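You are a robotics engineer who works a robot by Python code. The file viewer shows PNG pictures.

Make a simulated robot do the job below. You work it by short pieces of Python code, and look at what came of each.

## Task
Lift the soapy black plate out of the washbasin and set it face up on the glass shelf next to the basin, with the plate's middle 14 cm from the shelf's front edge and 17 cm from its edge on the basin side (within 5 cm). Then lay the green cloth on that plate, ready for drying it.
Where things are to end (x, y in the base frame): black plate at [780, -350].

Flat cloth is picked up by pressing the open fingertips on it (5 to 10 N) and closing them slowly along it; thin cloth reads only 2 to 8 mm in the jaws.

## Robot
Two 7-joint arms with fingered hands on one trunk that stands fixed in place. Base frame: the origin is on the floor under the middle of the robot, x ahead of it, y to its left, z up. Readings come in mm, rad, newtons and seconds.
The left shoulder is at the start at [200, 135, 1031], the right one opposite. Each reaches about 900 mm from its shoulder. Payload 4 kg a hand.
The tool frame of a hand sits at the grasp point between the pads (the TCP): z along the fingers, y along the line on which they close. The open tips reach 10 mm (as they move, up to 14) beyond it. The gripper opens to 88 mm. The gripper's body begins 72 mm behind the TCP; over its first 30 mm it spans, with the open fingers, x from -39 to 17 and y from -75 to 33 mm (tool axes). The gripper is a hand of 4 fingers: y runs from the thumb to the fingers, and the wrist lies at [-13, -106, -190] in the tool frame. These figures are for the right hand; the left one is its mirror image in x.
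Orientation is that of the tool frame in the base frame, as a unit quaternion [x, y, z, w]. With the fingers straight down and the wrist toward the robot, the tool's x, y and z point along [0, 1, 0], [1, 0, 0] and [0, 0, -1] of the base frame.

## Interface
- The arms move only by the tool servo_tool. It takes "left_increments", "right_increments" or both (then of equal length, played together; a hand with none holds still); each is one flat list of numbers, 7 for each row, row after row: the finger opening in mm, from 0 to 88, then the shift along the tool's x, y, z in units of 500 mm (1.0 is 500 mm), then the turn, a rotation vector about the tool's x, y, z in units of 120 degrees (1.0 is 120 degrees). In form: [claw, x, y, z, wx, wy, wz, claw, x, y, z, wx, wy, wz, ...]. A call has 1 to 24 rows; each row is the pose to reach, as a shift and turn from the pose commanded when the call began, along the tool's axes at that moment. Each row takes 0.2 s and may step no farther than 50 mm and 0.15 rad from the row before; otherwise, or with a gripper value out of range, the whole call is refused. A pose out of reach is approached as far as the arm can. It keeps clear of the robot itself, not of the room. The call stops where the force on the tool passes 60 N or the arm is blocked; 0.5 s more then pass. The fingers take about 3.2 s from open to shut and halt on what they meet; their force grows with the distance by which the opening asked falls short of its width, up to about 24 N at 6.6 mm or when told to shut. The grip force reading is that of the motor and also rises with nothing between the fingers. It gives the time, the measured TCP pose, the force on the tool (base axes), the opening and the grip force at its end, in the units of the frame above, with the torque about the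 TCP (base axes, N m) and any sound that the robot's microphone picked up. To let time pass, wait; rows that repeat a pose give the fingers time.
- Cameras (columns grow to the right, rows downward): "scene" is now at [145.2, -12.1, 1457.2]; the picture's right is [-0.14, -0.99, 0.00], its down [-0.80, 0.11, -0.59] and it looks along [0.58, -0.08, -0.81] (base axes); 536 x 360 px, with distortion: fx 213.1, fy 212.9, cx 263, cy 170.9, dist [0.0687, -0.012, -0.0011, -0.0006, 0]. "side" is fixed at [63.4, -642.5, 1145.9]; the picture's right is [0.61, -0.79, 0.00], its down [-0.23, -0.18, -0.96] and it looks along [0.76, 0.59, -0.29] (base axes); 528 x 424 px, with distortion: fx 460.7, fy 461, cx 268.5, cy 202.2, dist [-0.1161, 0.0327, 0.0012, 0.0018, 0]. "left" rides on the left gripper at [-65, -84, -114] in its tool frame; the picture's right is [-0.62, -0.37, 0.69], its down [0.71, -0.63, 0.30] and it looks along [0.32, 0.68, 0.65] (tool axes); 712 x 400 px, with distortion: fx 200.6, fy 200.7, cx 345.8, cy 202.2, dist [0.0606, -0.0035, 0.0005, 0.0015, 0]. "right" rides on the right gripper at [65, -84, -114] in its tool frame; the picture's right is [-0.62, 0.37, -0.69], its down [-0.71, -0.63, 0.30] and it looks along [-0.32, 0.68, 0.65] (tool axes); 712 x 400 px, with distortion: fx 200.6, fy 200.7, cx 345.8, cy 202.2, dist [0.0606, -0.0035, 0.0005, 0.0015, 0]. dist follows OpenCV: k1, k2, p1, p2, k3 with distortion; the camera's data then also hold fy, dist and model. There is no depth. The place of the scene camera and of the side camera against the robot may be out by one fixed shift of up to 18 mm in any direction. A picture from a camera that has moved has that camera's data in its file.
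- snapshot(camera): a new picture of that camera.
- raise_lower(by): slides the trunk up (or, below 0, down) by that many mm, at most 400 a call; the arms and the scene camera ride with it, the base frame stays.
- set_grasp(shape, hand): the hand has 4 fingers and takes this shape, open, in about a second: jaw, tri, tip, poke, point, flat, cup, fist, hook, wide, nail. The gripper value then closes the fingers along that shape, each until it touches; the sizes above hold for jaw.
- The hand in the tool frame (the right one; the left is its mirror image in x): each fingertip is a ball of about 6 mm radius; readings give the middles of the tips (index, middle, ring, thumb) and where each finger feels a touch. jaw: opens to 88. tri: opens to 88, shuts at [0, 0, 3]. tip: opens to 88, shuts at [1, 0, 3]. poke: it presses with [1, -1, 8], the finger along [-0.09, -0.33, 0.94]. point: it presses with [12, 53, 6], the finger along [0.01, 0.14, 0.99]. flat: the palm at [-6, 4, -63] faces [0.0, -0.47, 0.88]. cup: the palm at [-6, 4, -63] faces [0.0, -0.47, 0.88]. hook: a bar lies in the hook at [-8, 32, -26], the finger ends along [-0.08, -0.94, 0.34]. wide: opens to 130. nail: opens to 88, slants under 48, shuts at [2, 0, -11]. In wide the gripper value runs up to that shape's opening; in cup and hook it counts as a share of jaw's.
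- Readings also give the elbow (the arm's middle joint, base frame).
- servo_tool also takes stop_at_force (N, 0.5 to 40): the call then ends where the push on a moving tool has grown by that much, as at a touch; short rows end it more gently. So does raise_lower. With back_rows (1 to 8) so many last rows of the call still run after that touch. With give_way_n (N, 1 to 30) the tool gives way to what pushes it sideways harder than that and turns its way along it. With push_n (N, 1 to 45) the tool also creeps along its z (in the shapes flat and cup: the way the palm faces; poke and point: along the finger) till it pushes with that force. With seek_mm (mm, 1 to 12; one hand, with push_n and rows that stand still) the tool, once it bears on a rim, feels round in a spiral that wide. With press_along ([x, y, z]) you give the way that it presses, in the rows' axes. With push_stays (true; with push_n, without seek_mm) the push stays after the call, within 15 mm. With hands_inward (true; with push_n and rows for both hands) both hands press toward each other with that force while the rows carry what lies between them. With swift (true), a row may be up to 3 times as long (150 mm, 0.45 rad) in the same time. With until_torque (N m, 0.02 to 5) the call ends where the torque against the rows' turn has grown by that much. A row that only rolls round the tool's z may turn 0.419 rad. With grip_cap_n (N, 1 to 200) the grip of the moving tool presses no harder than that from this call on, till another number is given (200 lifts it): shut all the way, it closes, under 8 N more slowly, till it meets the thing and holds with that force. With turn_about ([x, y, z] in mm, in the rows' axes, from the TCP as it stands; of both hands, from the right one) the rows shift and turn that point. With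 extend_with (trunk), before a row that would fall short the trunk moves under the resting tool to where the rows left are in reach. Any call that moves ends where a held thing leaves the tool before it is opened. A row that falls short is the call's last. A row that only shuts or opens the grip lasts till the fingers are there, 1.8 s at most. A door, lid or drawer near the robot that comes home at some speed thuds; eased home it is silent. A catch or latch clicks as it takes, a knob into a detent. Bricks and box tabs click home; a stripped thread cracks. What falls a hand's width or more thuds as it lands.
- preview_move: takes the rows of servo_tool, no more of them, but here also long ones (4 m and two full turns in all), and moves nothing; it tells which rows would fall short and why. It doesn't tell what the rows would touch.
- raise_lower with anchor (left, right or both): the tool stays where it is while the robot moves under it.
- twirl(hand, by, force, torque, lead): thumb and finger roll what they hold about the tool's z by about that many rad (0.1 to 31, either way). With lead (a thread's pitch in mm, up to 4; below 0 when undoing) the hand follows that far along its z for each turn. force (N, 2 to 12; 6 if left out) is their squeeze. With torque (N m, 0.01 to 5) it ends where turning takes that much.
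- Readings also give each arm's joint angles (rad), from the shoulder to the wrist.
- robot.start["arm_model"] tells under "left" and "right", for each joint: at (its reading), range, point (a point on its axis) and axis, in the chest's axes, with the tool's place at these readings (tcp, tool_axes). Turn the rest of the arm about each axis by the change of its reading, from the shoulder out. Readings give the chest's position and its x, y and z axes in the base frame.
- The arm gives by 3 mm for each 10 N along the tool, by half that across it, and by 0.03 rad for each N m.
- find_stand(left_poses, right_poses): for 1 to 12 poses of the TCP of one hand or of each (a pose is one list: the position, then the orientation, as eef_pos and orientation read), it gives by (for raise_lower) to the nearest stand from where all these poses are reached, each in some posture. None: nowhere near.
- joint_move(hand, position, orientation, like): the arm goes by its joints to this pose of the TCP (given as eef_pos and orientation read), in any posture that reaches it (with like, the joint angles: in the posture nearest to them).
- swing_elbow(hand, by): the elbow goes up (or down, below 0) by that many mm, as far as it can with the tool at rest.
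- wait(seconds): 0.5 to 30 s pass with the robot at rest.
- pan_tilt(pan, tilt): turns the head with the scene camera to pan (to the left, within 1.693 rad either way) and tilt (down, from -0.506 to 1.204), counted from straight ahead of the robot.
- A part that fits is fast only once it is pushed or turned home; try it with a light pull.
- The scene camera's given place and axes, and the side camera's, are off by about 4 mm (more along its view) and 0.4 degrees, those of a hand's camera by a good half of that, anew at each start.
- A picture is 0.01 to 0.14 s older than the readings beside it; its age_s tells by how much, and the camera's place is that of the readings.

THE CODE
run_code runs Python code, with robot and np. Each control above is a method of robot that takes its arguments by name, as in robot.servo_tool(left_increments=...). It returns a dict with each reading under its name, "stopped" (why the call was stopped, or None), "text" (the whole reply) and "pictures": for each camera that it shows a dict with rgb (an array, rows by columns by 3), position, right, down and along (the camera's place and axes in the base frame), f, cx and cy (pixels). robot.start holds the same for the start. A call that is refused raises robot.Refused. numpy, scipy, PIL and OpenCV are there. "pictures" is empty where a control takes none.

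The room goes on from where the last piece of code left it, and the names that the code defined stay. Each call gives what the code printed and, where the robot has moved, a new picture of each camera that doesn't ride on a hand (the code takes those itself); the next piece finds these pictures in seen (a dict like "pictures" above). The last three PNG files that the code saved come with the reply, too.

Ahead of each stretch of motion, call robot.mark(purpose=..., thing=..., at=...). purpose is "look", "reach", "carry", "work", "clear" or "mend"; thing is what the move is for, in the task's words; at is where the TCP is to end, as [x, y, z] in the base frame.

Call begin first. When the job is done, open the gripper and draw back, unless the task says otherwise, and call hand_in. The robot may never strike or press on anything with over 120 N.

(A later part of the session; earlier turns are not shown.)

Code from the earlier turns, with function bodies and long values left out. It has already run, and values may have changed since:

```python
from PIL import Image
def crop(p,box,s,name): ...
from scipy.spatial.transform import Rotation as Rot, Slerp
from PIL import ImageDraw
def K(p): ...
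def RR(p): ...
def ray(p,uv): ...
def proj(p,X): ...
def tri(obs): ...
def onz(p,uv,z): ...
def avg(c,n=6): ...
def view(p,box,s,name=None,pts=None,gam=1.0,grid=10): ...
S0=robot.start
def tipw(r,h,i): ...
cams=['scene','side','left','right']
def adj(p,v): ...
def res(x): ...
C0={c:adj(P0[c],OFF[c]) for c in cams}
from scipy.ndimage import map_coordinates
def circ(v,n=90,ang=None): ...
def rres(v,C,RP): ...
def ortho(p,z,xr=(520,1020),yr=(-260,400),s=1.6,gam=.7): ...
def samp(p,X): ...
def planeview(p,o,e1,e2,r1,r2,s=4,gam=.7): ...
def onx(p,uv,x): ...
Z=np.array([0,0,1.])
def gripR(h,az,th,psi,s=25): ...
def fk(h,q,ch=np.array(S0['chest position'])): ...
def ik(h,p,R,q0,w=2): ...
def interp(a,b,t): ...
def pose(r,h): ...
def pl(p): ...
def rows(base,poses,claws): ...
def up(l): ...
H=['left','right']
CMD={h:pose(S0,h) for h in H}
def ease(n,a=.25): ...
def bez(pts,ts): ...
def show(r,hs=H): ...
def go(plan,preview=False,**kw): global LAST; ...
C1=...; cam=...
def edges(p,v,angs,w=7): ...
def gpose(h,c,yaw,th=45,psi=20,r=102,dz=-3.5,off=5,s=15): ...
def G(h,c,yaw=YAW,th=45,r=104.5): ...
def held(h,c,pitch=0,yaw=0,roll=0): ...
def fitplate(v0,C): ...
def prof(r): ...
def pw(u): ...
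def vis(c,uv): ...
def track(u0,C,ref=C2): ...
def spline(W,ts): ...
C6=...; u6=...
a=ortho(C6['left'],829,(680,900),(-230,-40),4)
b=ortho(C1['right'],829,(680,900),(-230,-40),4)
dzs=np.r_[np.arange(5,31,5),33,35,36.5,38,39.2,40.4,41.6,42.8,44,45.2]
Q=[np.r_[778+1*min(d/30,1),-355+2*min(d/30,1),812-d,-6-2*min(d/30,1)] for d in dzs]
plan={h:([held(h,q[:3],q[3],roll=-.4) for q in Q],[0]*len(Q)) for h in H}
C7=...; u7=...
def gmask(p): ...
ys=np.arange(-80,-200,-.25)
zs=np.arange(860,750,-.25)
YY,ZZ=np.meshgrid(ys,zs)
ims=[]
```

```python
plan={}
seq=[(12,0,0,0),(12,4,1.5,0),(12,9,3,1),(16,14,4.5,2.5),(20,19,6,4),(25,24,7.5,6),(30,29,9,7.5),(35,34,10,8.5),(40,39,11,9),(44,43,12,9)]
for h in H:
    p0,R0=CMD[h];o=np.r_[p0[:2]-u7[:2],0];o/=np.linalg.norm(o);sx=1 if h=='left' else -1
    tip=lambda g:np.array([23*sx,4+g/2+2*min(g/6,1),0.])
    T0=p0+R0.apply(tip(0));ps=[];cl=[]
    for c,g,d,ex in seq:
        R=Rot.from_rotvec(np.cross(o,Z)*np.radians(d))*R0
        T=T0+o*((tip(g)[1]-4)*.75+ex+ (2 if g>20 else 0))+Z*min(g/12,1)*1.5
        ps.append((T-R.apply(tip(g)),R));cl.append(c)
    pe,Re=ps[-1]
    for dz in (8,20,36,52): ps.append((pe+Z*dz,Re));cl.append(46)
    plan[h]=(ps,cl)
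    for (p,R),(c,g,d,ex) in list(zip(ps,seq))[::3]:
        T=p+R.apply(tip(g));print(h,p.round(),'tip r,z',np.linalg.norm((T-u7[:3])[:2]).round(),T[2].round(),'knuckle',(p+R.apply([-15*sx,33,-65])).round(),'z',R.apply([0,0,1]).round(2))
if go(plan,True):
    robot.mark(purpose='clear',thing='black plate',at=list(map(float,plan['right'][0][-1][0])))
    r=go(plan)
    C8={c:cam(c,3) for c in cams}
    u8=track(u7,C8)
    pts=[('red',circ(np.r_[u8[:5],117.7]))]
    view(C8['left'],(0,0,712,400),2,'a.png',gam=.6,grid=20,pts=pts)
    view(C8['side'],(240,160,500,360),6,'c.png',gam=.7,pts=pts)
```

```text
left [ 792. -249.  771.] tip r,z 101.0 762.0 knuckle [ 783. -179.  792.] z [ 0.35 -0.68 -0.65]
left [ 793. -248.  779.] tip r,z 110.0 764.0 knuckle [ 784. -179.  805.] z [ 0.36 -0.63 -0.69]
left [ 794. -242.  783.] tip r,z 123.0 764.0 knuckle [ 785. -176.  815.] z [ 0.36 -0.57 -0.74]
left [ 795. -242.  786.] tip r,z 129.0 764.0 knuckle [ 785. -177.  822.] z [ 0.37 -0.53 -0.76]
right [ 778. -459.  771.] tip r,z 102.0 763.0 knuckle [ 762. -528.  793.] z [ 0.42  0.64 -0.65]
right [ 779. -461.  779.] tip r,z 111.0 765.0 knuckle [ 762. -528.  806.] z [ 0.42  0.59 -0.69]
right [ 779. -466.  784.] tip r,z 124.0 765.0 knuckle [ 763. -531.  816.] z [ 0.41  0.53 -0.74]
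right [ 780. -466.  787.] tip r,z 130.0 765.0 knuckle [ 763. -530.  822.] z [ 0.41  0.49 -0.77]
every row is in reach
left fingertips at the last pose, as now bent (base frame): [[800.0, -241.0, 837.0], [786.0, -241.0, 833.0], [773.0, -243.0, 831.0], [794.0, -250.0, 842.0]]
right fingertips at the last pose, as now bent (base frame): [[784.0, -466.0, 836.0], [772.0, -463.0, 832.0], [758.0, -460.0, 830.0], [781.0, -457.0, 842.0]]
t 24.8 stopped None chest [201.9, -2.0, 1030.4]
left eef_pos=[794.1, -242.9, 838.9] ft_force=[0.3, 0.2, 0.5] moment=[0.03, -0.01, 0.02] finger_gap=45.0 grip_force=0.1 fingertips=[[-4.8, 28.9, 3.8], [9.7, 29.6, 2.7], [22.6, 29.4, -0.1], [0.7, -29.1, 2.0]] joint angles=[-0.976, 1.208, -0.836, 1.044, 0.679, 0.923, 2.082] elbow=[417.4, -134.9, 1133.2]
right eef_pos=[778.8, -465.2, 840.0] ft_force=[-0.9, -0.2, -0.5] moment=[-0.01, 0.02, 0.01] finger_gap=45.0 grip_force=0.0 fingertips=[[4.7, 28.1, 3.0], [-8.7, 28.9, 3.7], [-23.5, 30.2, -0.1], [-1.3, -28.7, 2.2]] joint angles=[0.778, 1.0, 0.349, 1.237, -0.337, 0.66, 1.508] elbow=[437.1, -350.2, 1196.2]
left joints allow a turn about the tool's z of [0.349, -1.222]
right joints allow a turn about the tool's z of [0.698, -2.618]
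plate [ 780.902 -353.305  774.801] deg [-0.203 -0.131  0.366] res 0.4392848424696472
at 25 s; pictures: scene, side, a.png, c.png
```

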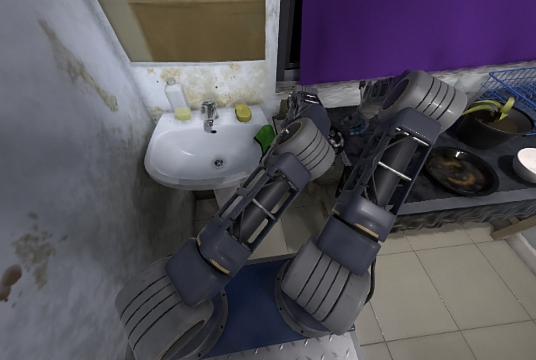

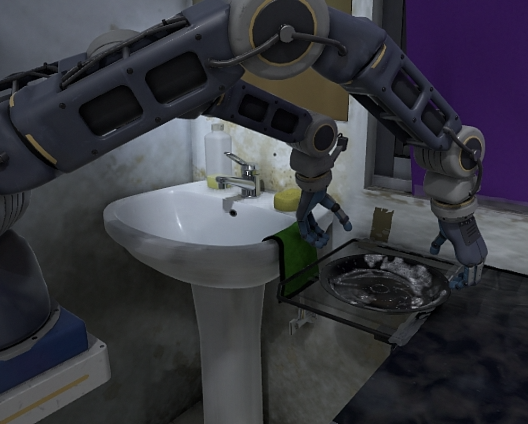

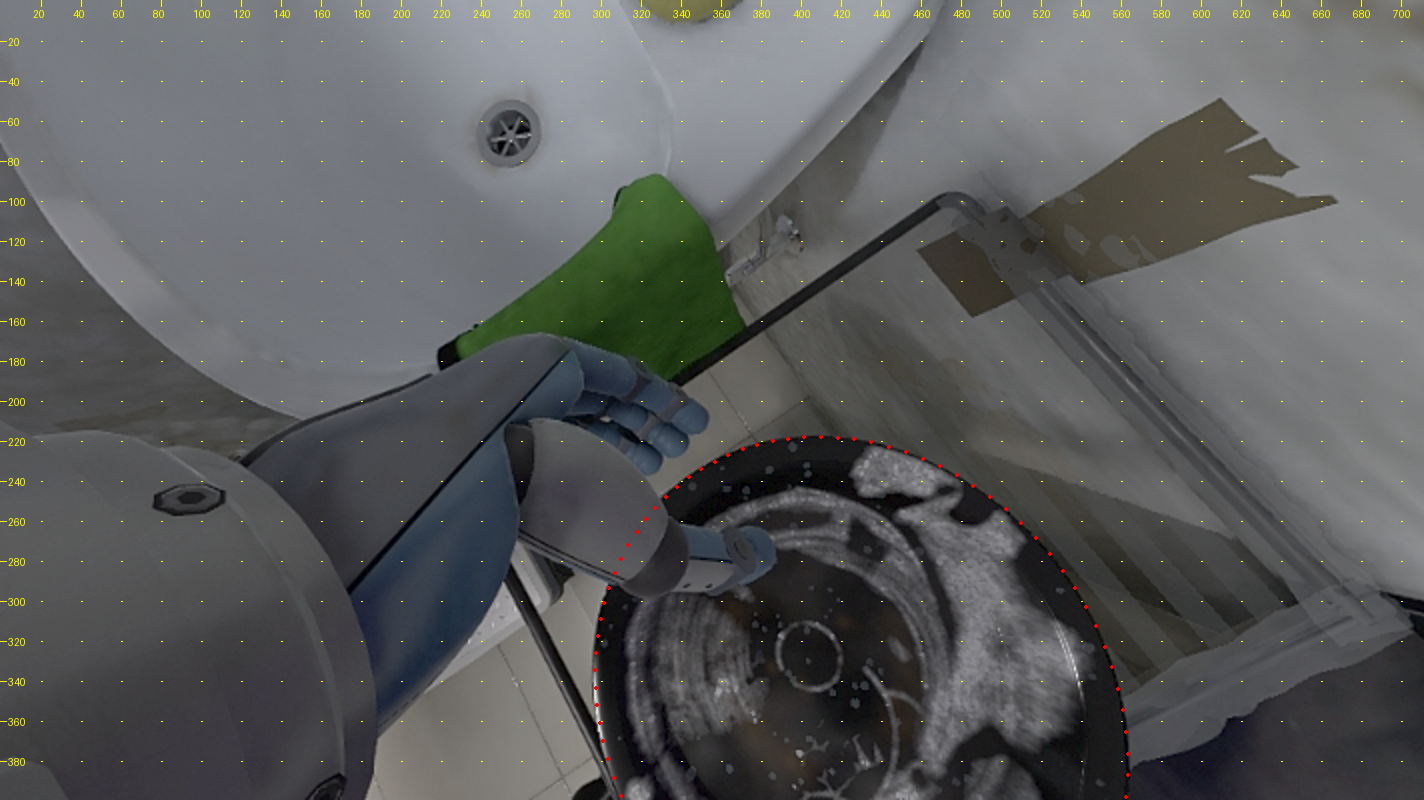

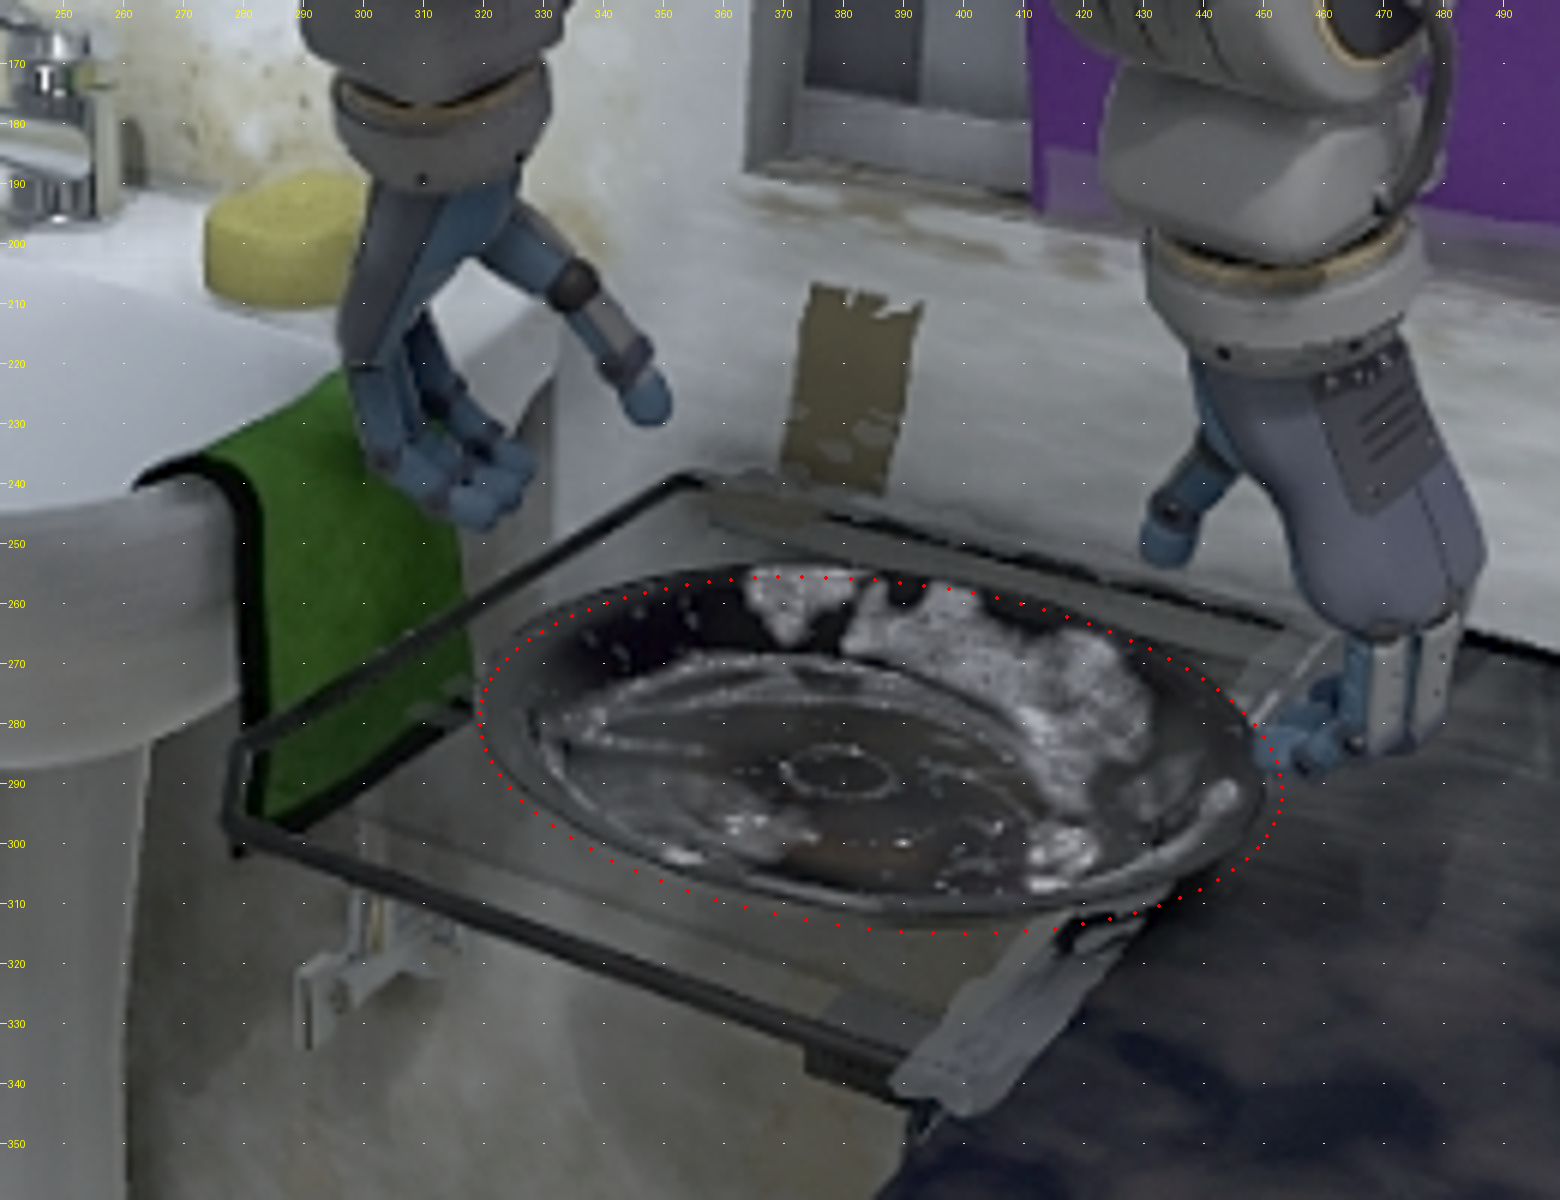

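```python
RC=Rot.from_euler('y',-4,degrees=True)*Rot.from_matrix(np.c_[[1,0,0],[0,-1,0],[0,0,-1]])
n=20;ts=ease(n)
gl=(np.array([590,170,985.]),interp(CMD['left'],pose(S0,'left'),.6)[1]);gr=(np.array([786,-141.5,858.]),RC)
pL=bez([CMD['left'][0],[770,-235,935],[640,-100,985],gl[0]],ts)
tr=np.r_[0,0,ease(n-2)]
pR=bez([CMD['right'][0],[765,-440,890],[780,-150,935],gr[0]],tr)
plan={'left':([(p,interp(CMD['left'],gl,t*t)[1]) for p,t in zip(pL,ts)],[46]*n),'right':([(p,interp(CMD['right'],gr,t)[1]) for p,t in zip(pR,tr)],[36]*n)}
if go(plan,True):
    robot.mark(purpose='reach',thing='green cloth',at=[786,-141.5,826])
    r=go(plan)
    C9={c:cam(c,3) for c in cams}
    view(C9['right'],(0,0,712,400),2,'a.png',gam=.6,grid=20,pts=[('red',[[x,y,828] for x in range(720,850,10) for y in (-128,-157)])])
    view(C9['side'],(200,140,400,320),6,'c.png',gam=.7)
```

```text
every row is in reach
left fingertips at the last pose, as now bent (base frame): [[615.0, 183.0, 977.0], [606.0, 194.0, 974.0], [598.0, 205.0, 973.0], [566.0, 154.0, 987.0]]
right fingertips at the last pose, as now bent (base frame): [[791.0, -168.0, 855.0], [777.0, -169.0, 854.0], [763.0, -170.0, 855.0], [785.0, -111.0, 855.0]]
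t 30.1 stopped None chest [202.0, 0.6, 1029.9]
left eef_pos=[588.6, 170.0, 984.8] ft_force=[-0.2, 0.6, 0.3] moment=[0.0, 0.01, 0.0] finger_gap=45.0 grip_force=0.0 fingertips=[[-4.8, 28.9, 3.8], [9.7, 29.6, 2.7], [22.6, 29.4, -0.1], [0.7, -29.1, 2.0]] joint angles=[-0.819, 0.056, -0.984, 2.363, 0.099, 0.209, 0.49] elbow=[250.6, 126.1, 1390.4]
right eef_pos=[785.0, -140.0, 857.8] ft_force=[-0.4, -0.4, 0.5] moment=[0.01, -0.01, -0.01] finger_gap=37.5 grip_force=0.1 fingertips=[[4.9, 24.3, 2.6], [-8.7, 24.3, 2.9], [-22.7, 24.3, -0.3], [-0.5, -25.0, 1.5]] joint angles=[-0.175, 0.883, 0.007, 1.412, -0.77, 1.058, 2.241] elbow=[500.1, -83.5, 1230.0]
left joints allow a turn about the tool's z of [0.0, 0.0]
right joints allow a turn about the tool's z of [1.396, -5.934]
at 30 s; pictures: scene, side, a.png, c.png
```

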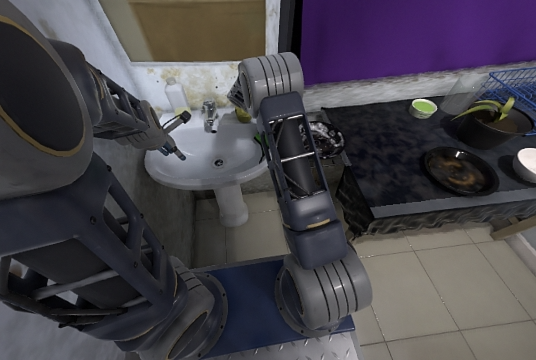

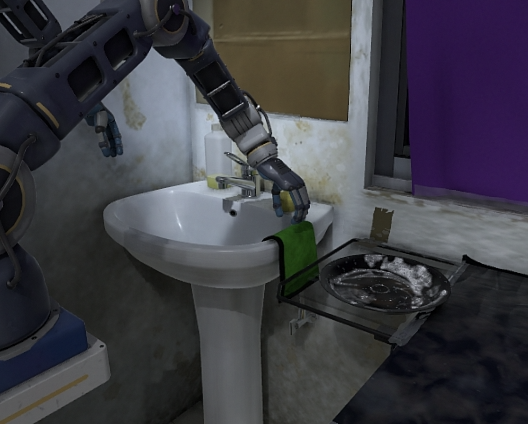

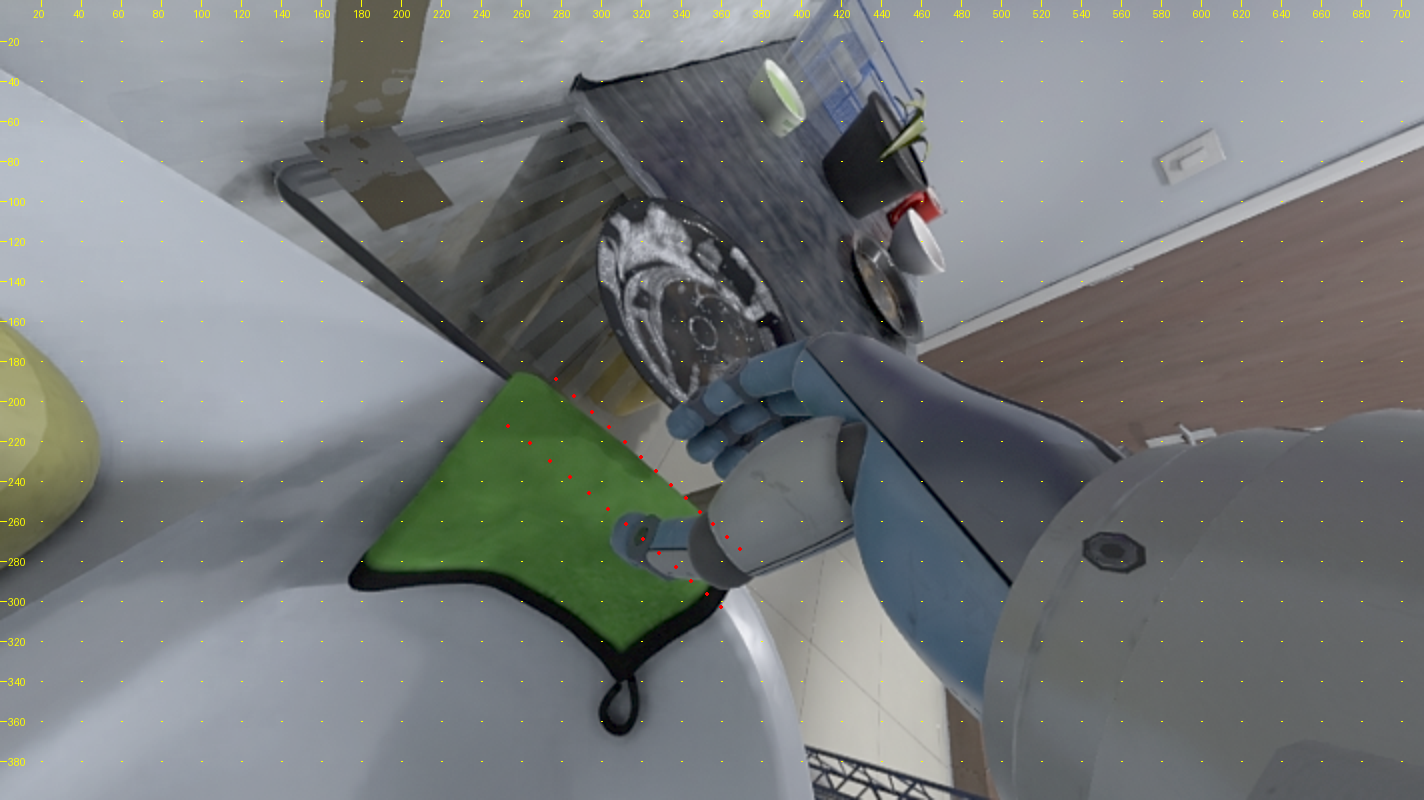

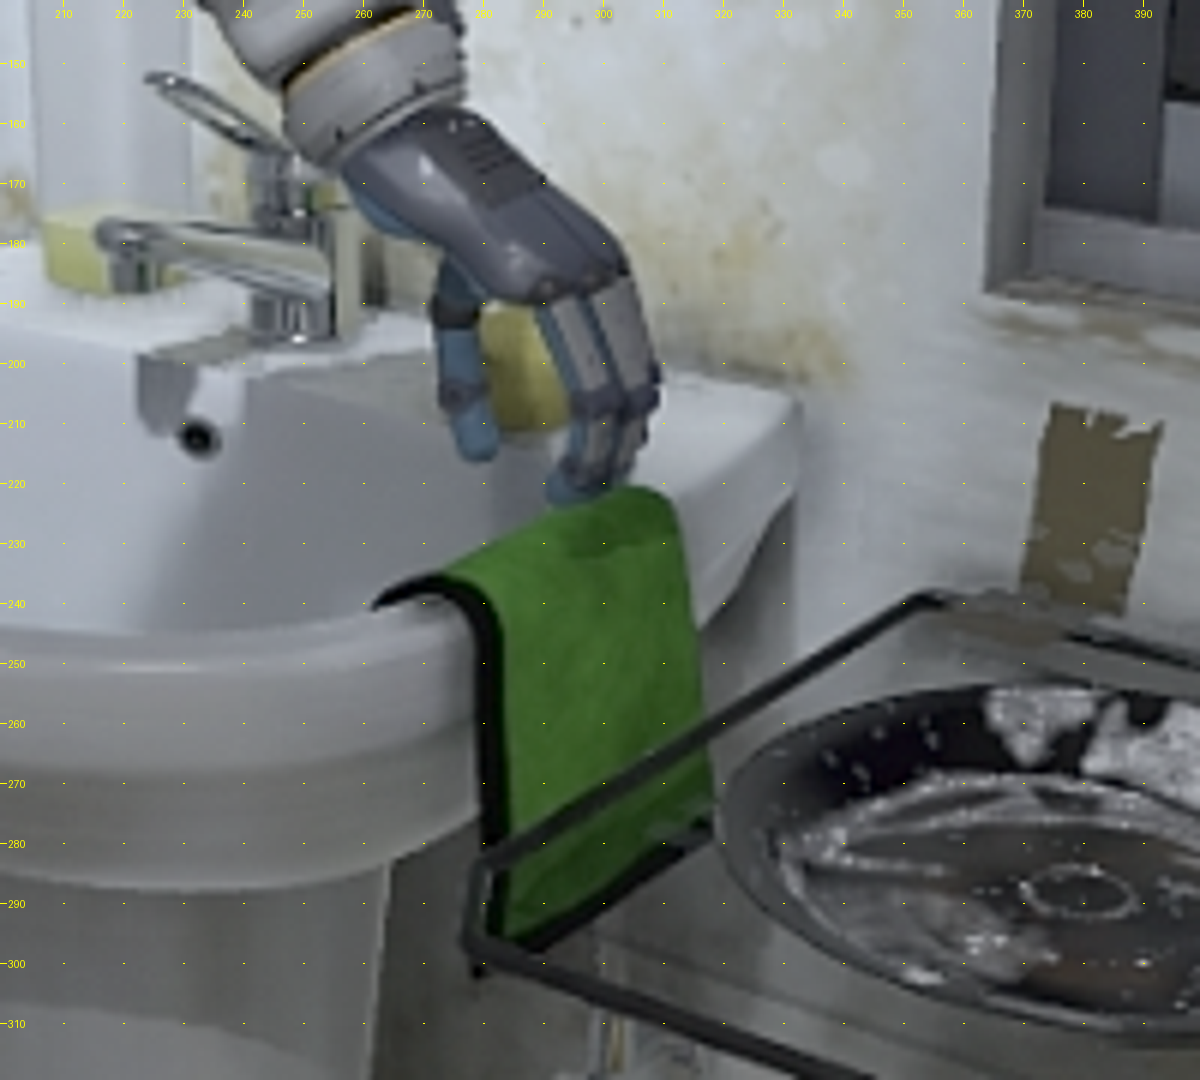

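```python
zs_=[853,848,843,838,834,831,828.5,826,824,822,820,818,816]
plan={'right':([(np.array([786,-141.5,z]),RC) for z in zs_],[36]*len(zs_))}
robot.mark(purpose='reach',thing='green cloth',at=[786,-141.5,822])
r=go(plan,stop_at_force=4)
def look2(name_pts=None):
    C={c:cam(c,3) for c in ['right','side','left']}
    view(C['right'],(120,100,500,400),4,'a.png',gam=.6,grid=20)
    view(C['side'],(220,150,360,320),7,'c.png',gam=.7)
    print(np.array([tipw(LAST,'right',i) for i in range(4)]).round(1).tolist())
    return C
C10=look2()
```

```text
t 33.2 stopped None chest [202.0, 0.6, 1029.9]
right eef_pos=[786.7, -140.4, 815.5] ft_force=[-0.7, -0.7, 1.4] moment=[-0.01, 0.0, 0.02] finger_gap=36.6 grip_force=0.1 fingertips=[[4.9, 24.3, 2.6], [-9.0, 24.1, 4.1], [-22.7, 24.3, -0.3], [-0.5, -25.0, 1.5]] joint angles=[-0.188, 0.96, -0.016, 1.407, -0.78, 0.998, 2.288] elbow=[511.8, -78.6, 1206.6]
right joints allow a turn about the tool's z of [1.396, -6.109]
[[791.7, -164.7, 813.3], [778.0, -164.5, 810.7], [764.0, -164.7, 814.0], [786.4, -115.4, 814.0]]
at 33 s; pictures: scene, side, a.png, c.png
```

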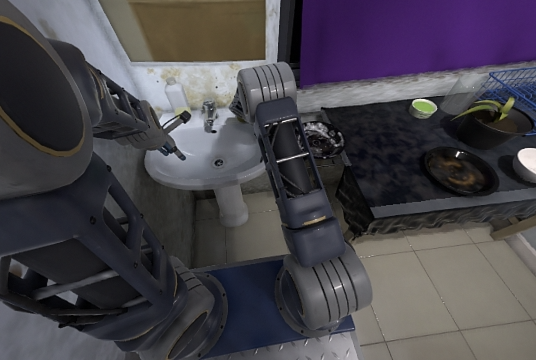

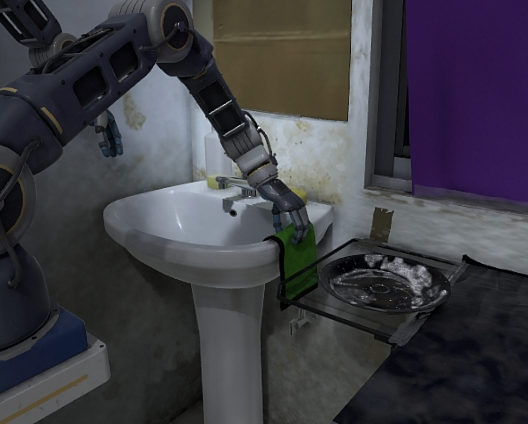

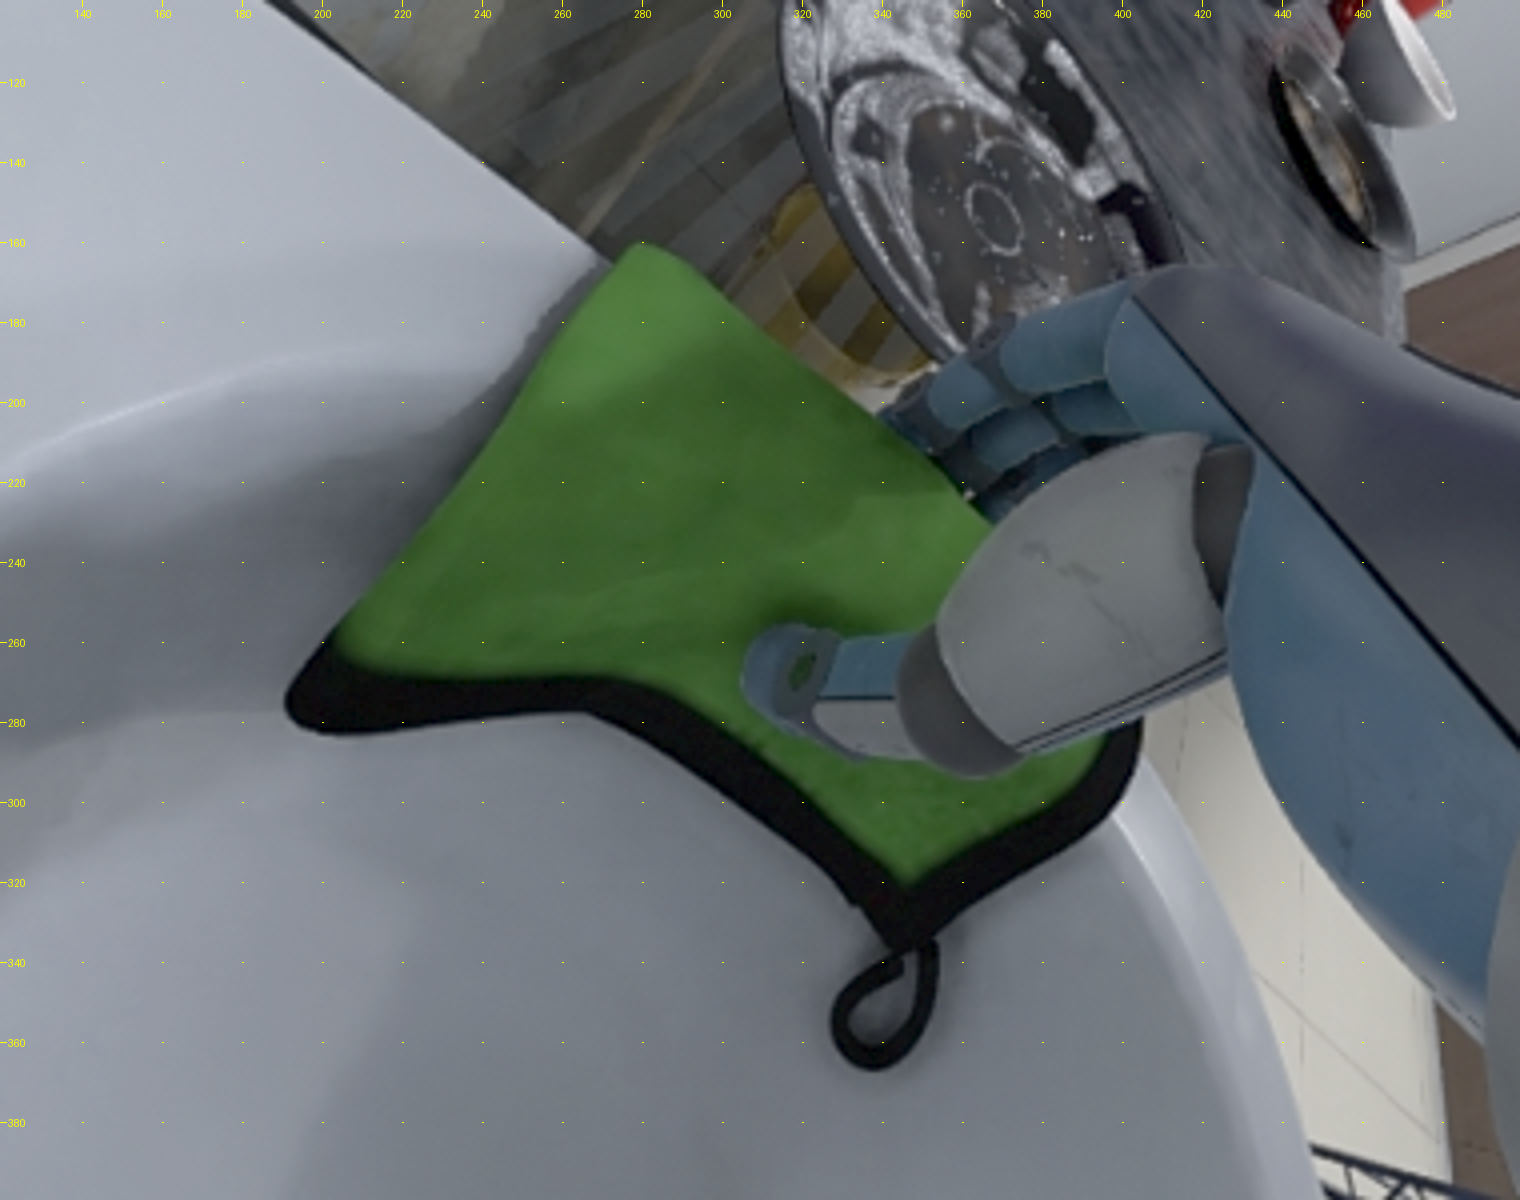

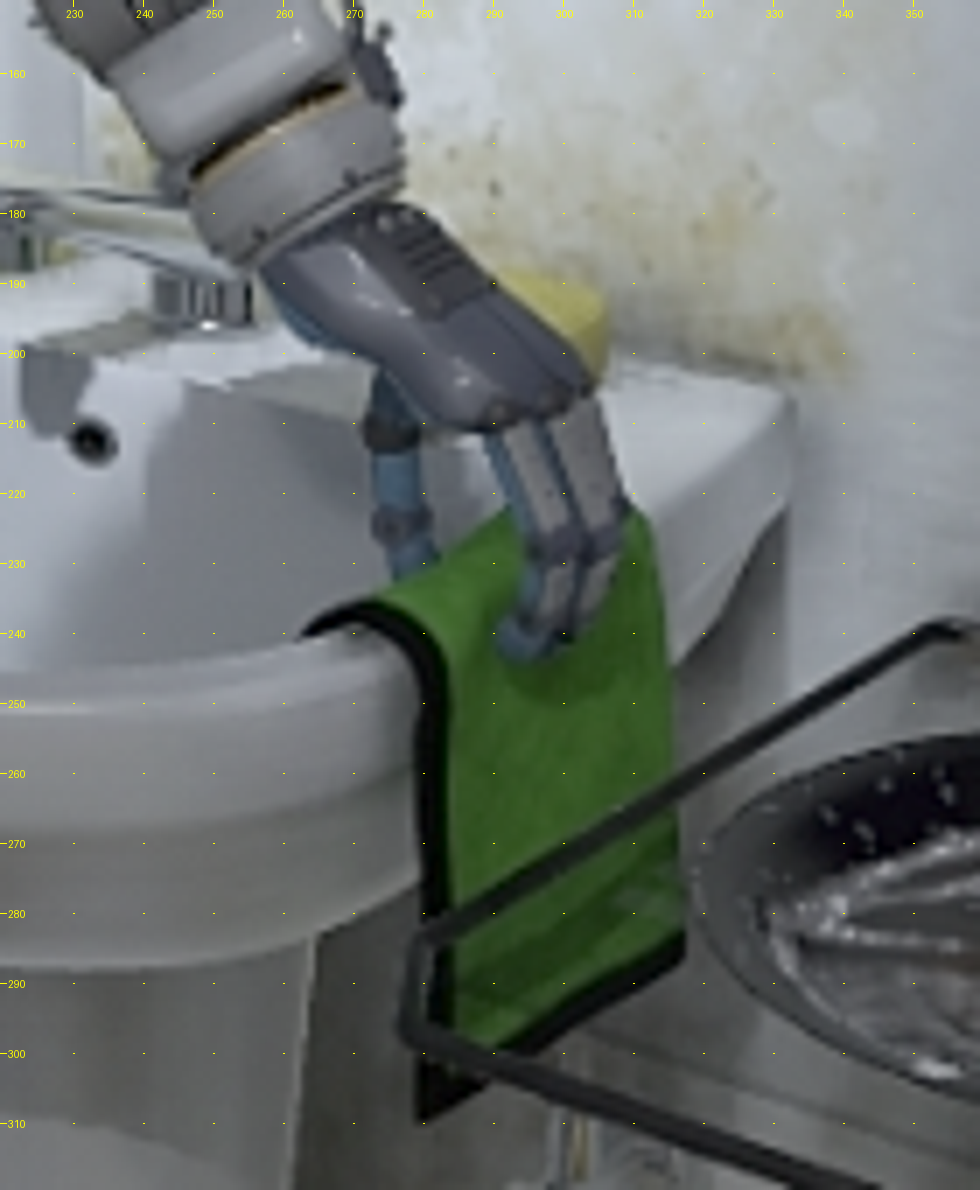

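```python
zs_=[816,816.5,817.5,818.5,819.5,820.5,821.5,822.5,823.5,824.5,825.5]
plan={'right':([(np.array([786,-141.5,z]),RC) for z in zs_],[26,24,22,20,18,16,14,12,0,0,0])}
robot.mark(purpose='reach',thing='green cloth',at=[786,-141.5,830])
r=go(plan,grip_cap_n=9)
C11=look2()
```

```text
t 36.5 stopped None chest [202.0, 0.5, 1029.9]
right eef_pos=[785.5, -141.9, 824.8] ft_force=[0.6, -3.4, -0.7] moment=[0.04, 0.02, 0.04] finger_gap=28.8 grip_force=9.3 fingertips=[[5.1, 21.7, 2.6], [-9.8, 21.9, 4.2], [-22.8, 21.9, 0.1], [-0.1, -17.7, 1.5]] joint angles=[-0.185, 0.941, -0.016, 1.41, -0.775, 1.009, 2.276] elbow=[507.1, -75.5, 1212.3]
right joints allow a turn about the tool's z of [1.396, -1.047]
[[790.7, -163.6, 822.5], [776.0, -163.8, 819.8], [762.7, -163.8, 823.0], [785.5, -124.2, 823.3]]
at 37 s; pictures: scene, side, a.png, c.png
```

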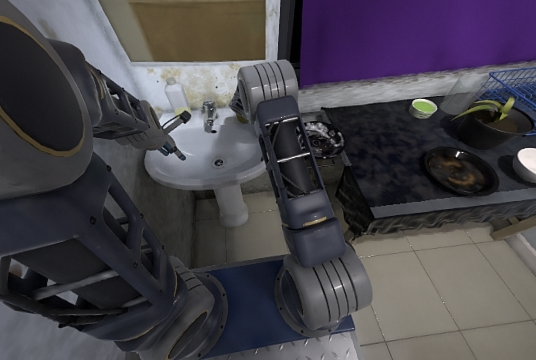

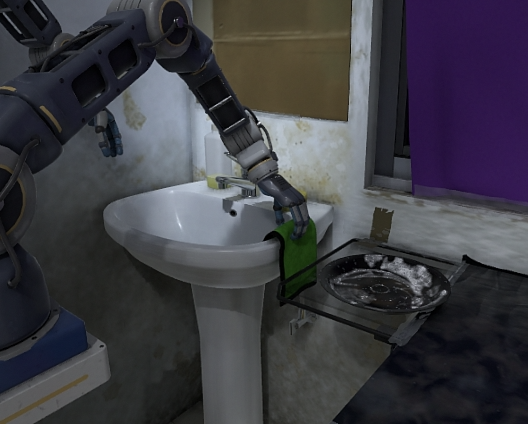

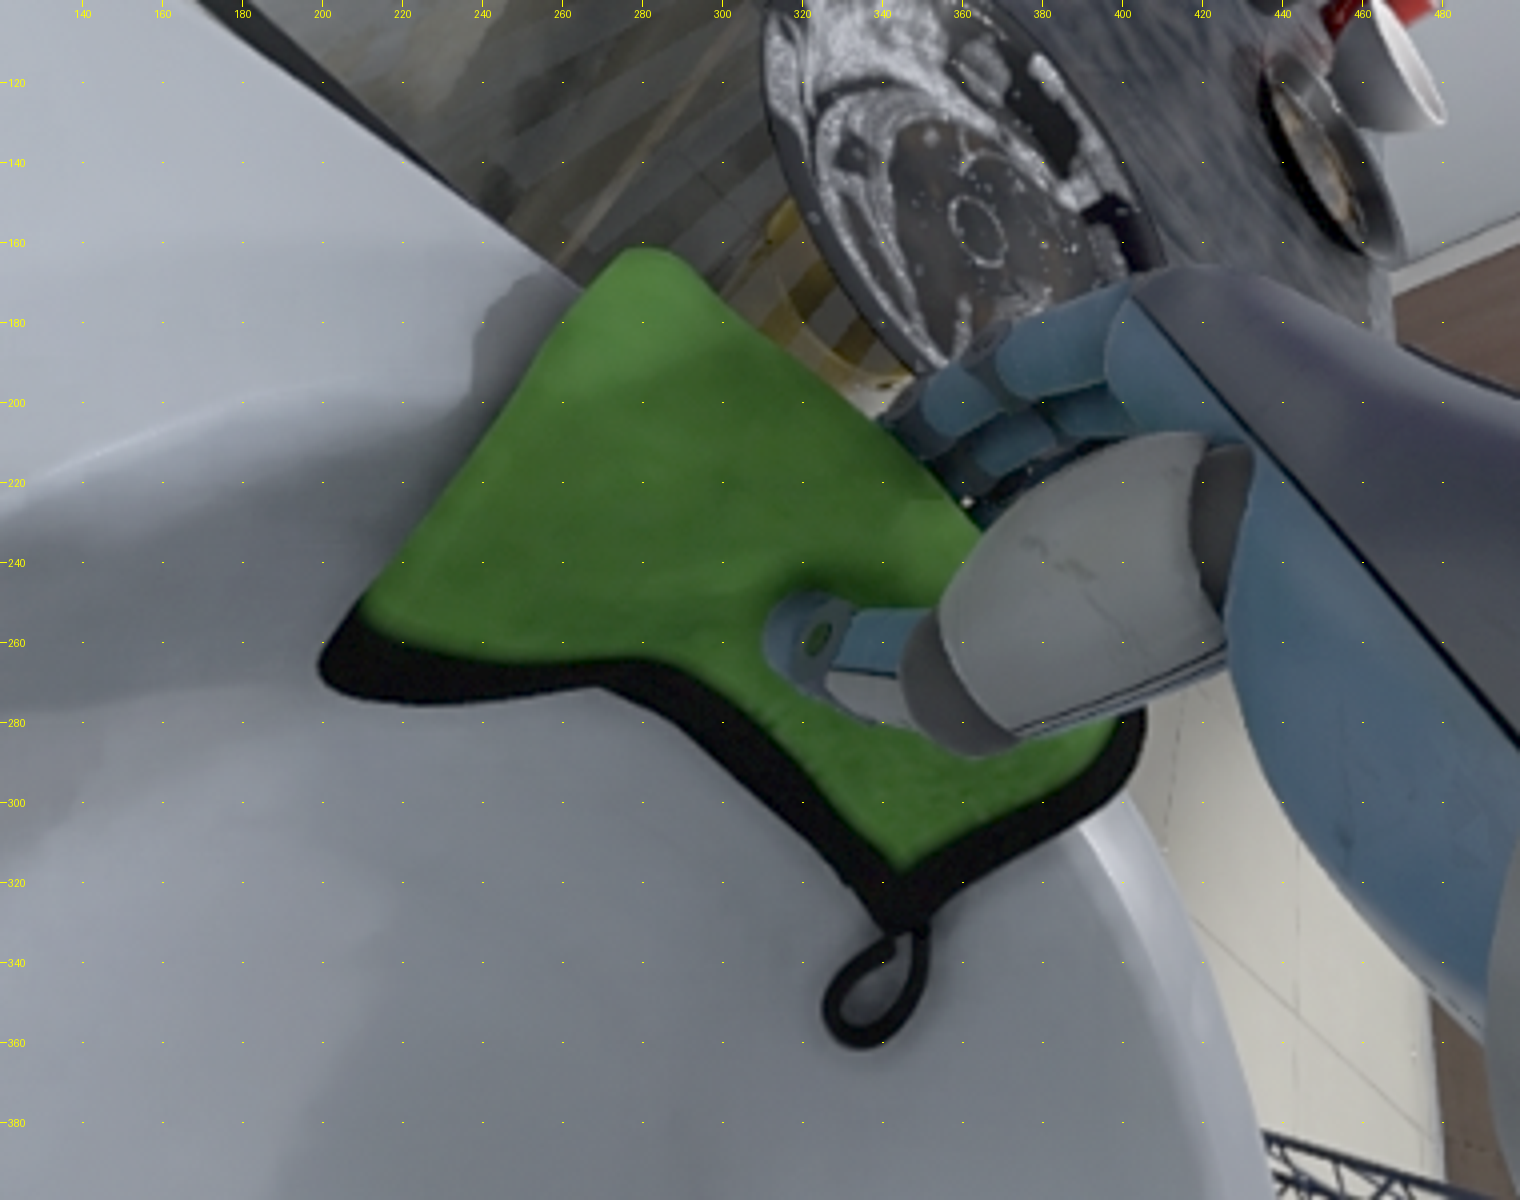

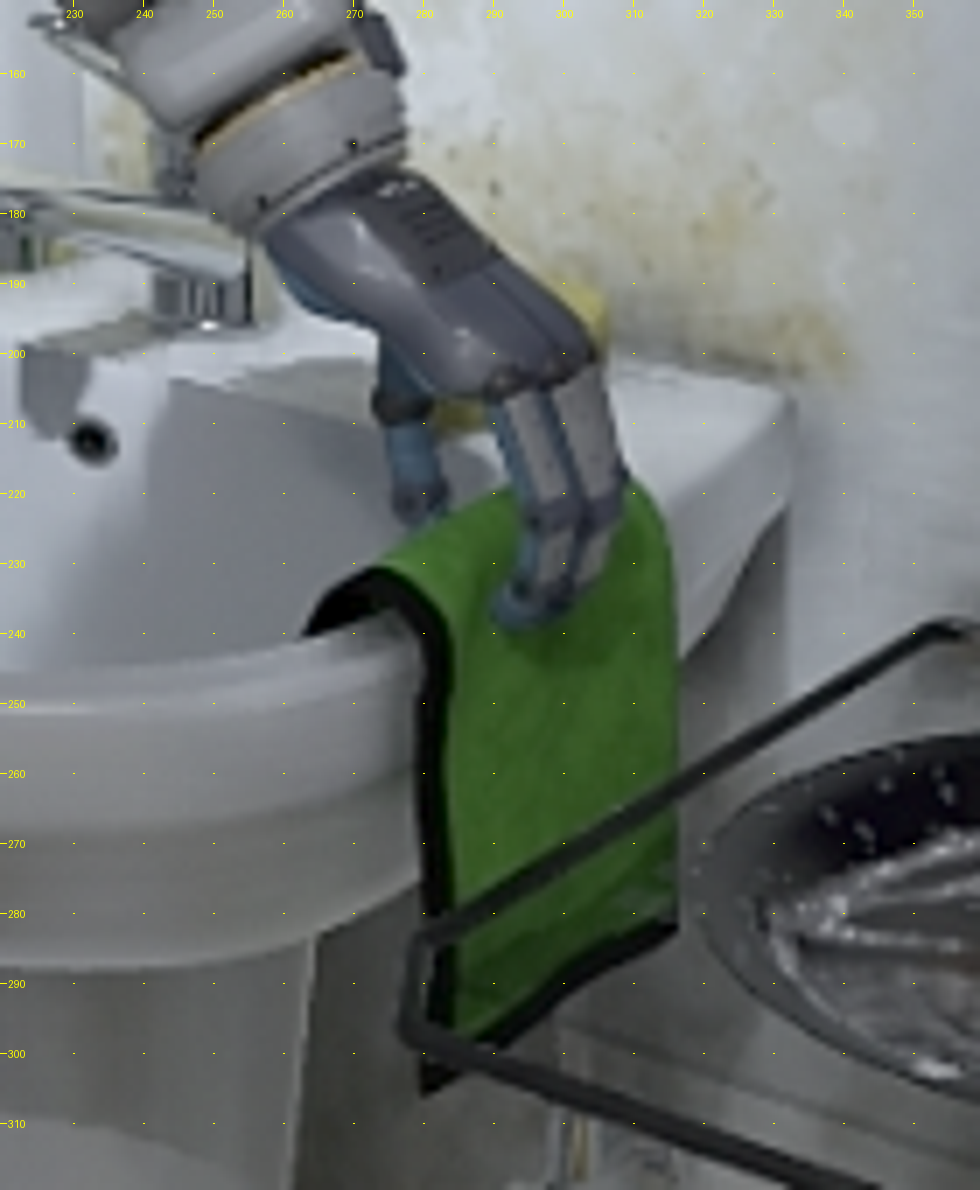

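```python
zs_=[826.5,827.5,828.5,829.5,830.3,831,831.7,832.3,832.9,833.5,834]
plan={'right':([(np.array([786,-141.5-2*min(1,(i+1)/4),z]),RC) for i,z in enumerate(zs_)],[0]*len(zs_))}
robot.mark(purpose='reach',thing='green cloth',at=[786,-143.5,834])
r=go(plan,grip_cap_n=14)
C12=look2()
```

```text
t 39.1 stopped None chest [202.0, 0.6, 1029.9]
right eef_pos=[785.8, -142.6, 833.5] ft_force=[0.9, -0.1, 0.2] moment=[0.04, 0.0, 0.0] finger_gap=13.6 grip_force=13.8 fingertips=[[4.5, 13.3, 2.5], [-9.0, 10.6, 2.9], [-22.7, 15.4, -0.9], [2.0, -4.4, 0.2]] joint angles=[-0.183, 0.925, -0.014, 1.41, -0.77, 1.021, 2.262] elbow=[506.5, -80.4, 1218.7]
right joints allow a turn about the tool's z of [1.396, -1.047]
[[790.5, -155.9, 831.3], [777.0, -153.2, 829.9], [763.1, -158.0, 832.6], [787.8, -138.2, 833.5]]
at 39 s; pictures: scene, side, a.png, c.png
```

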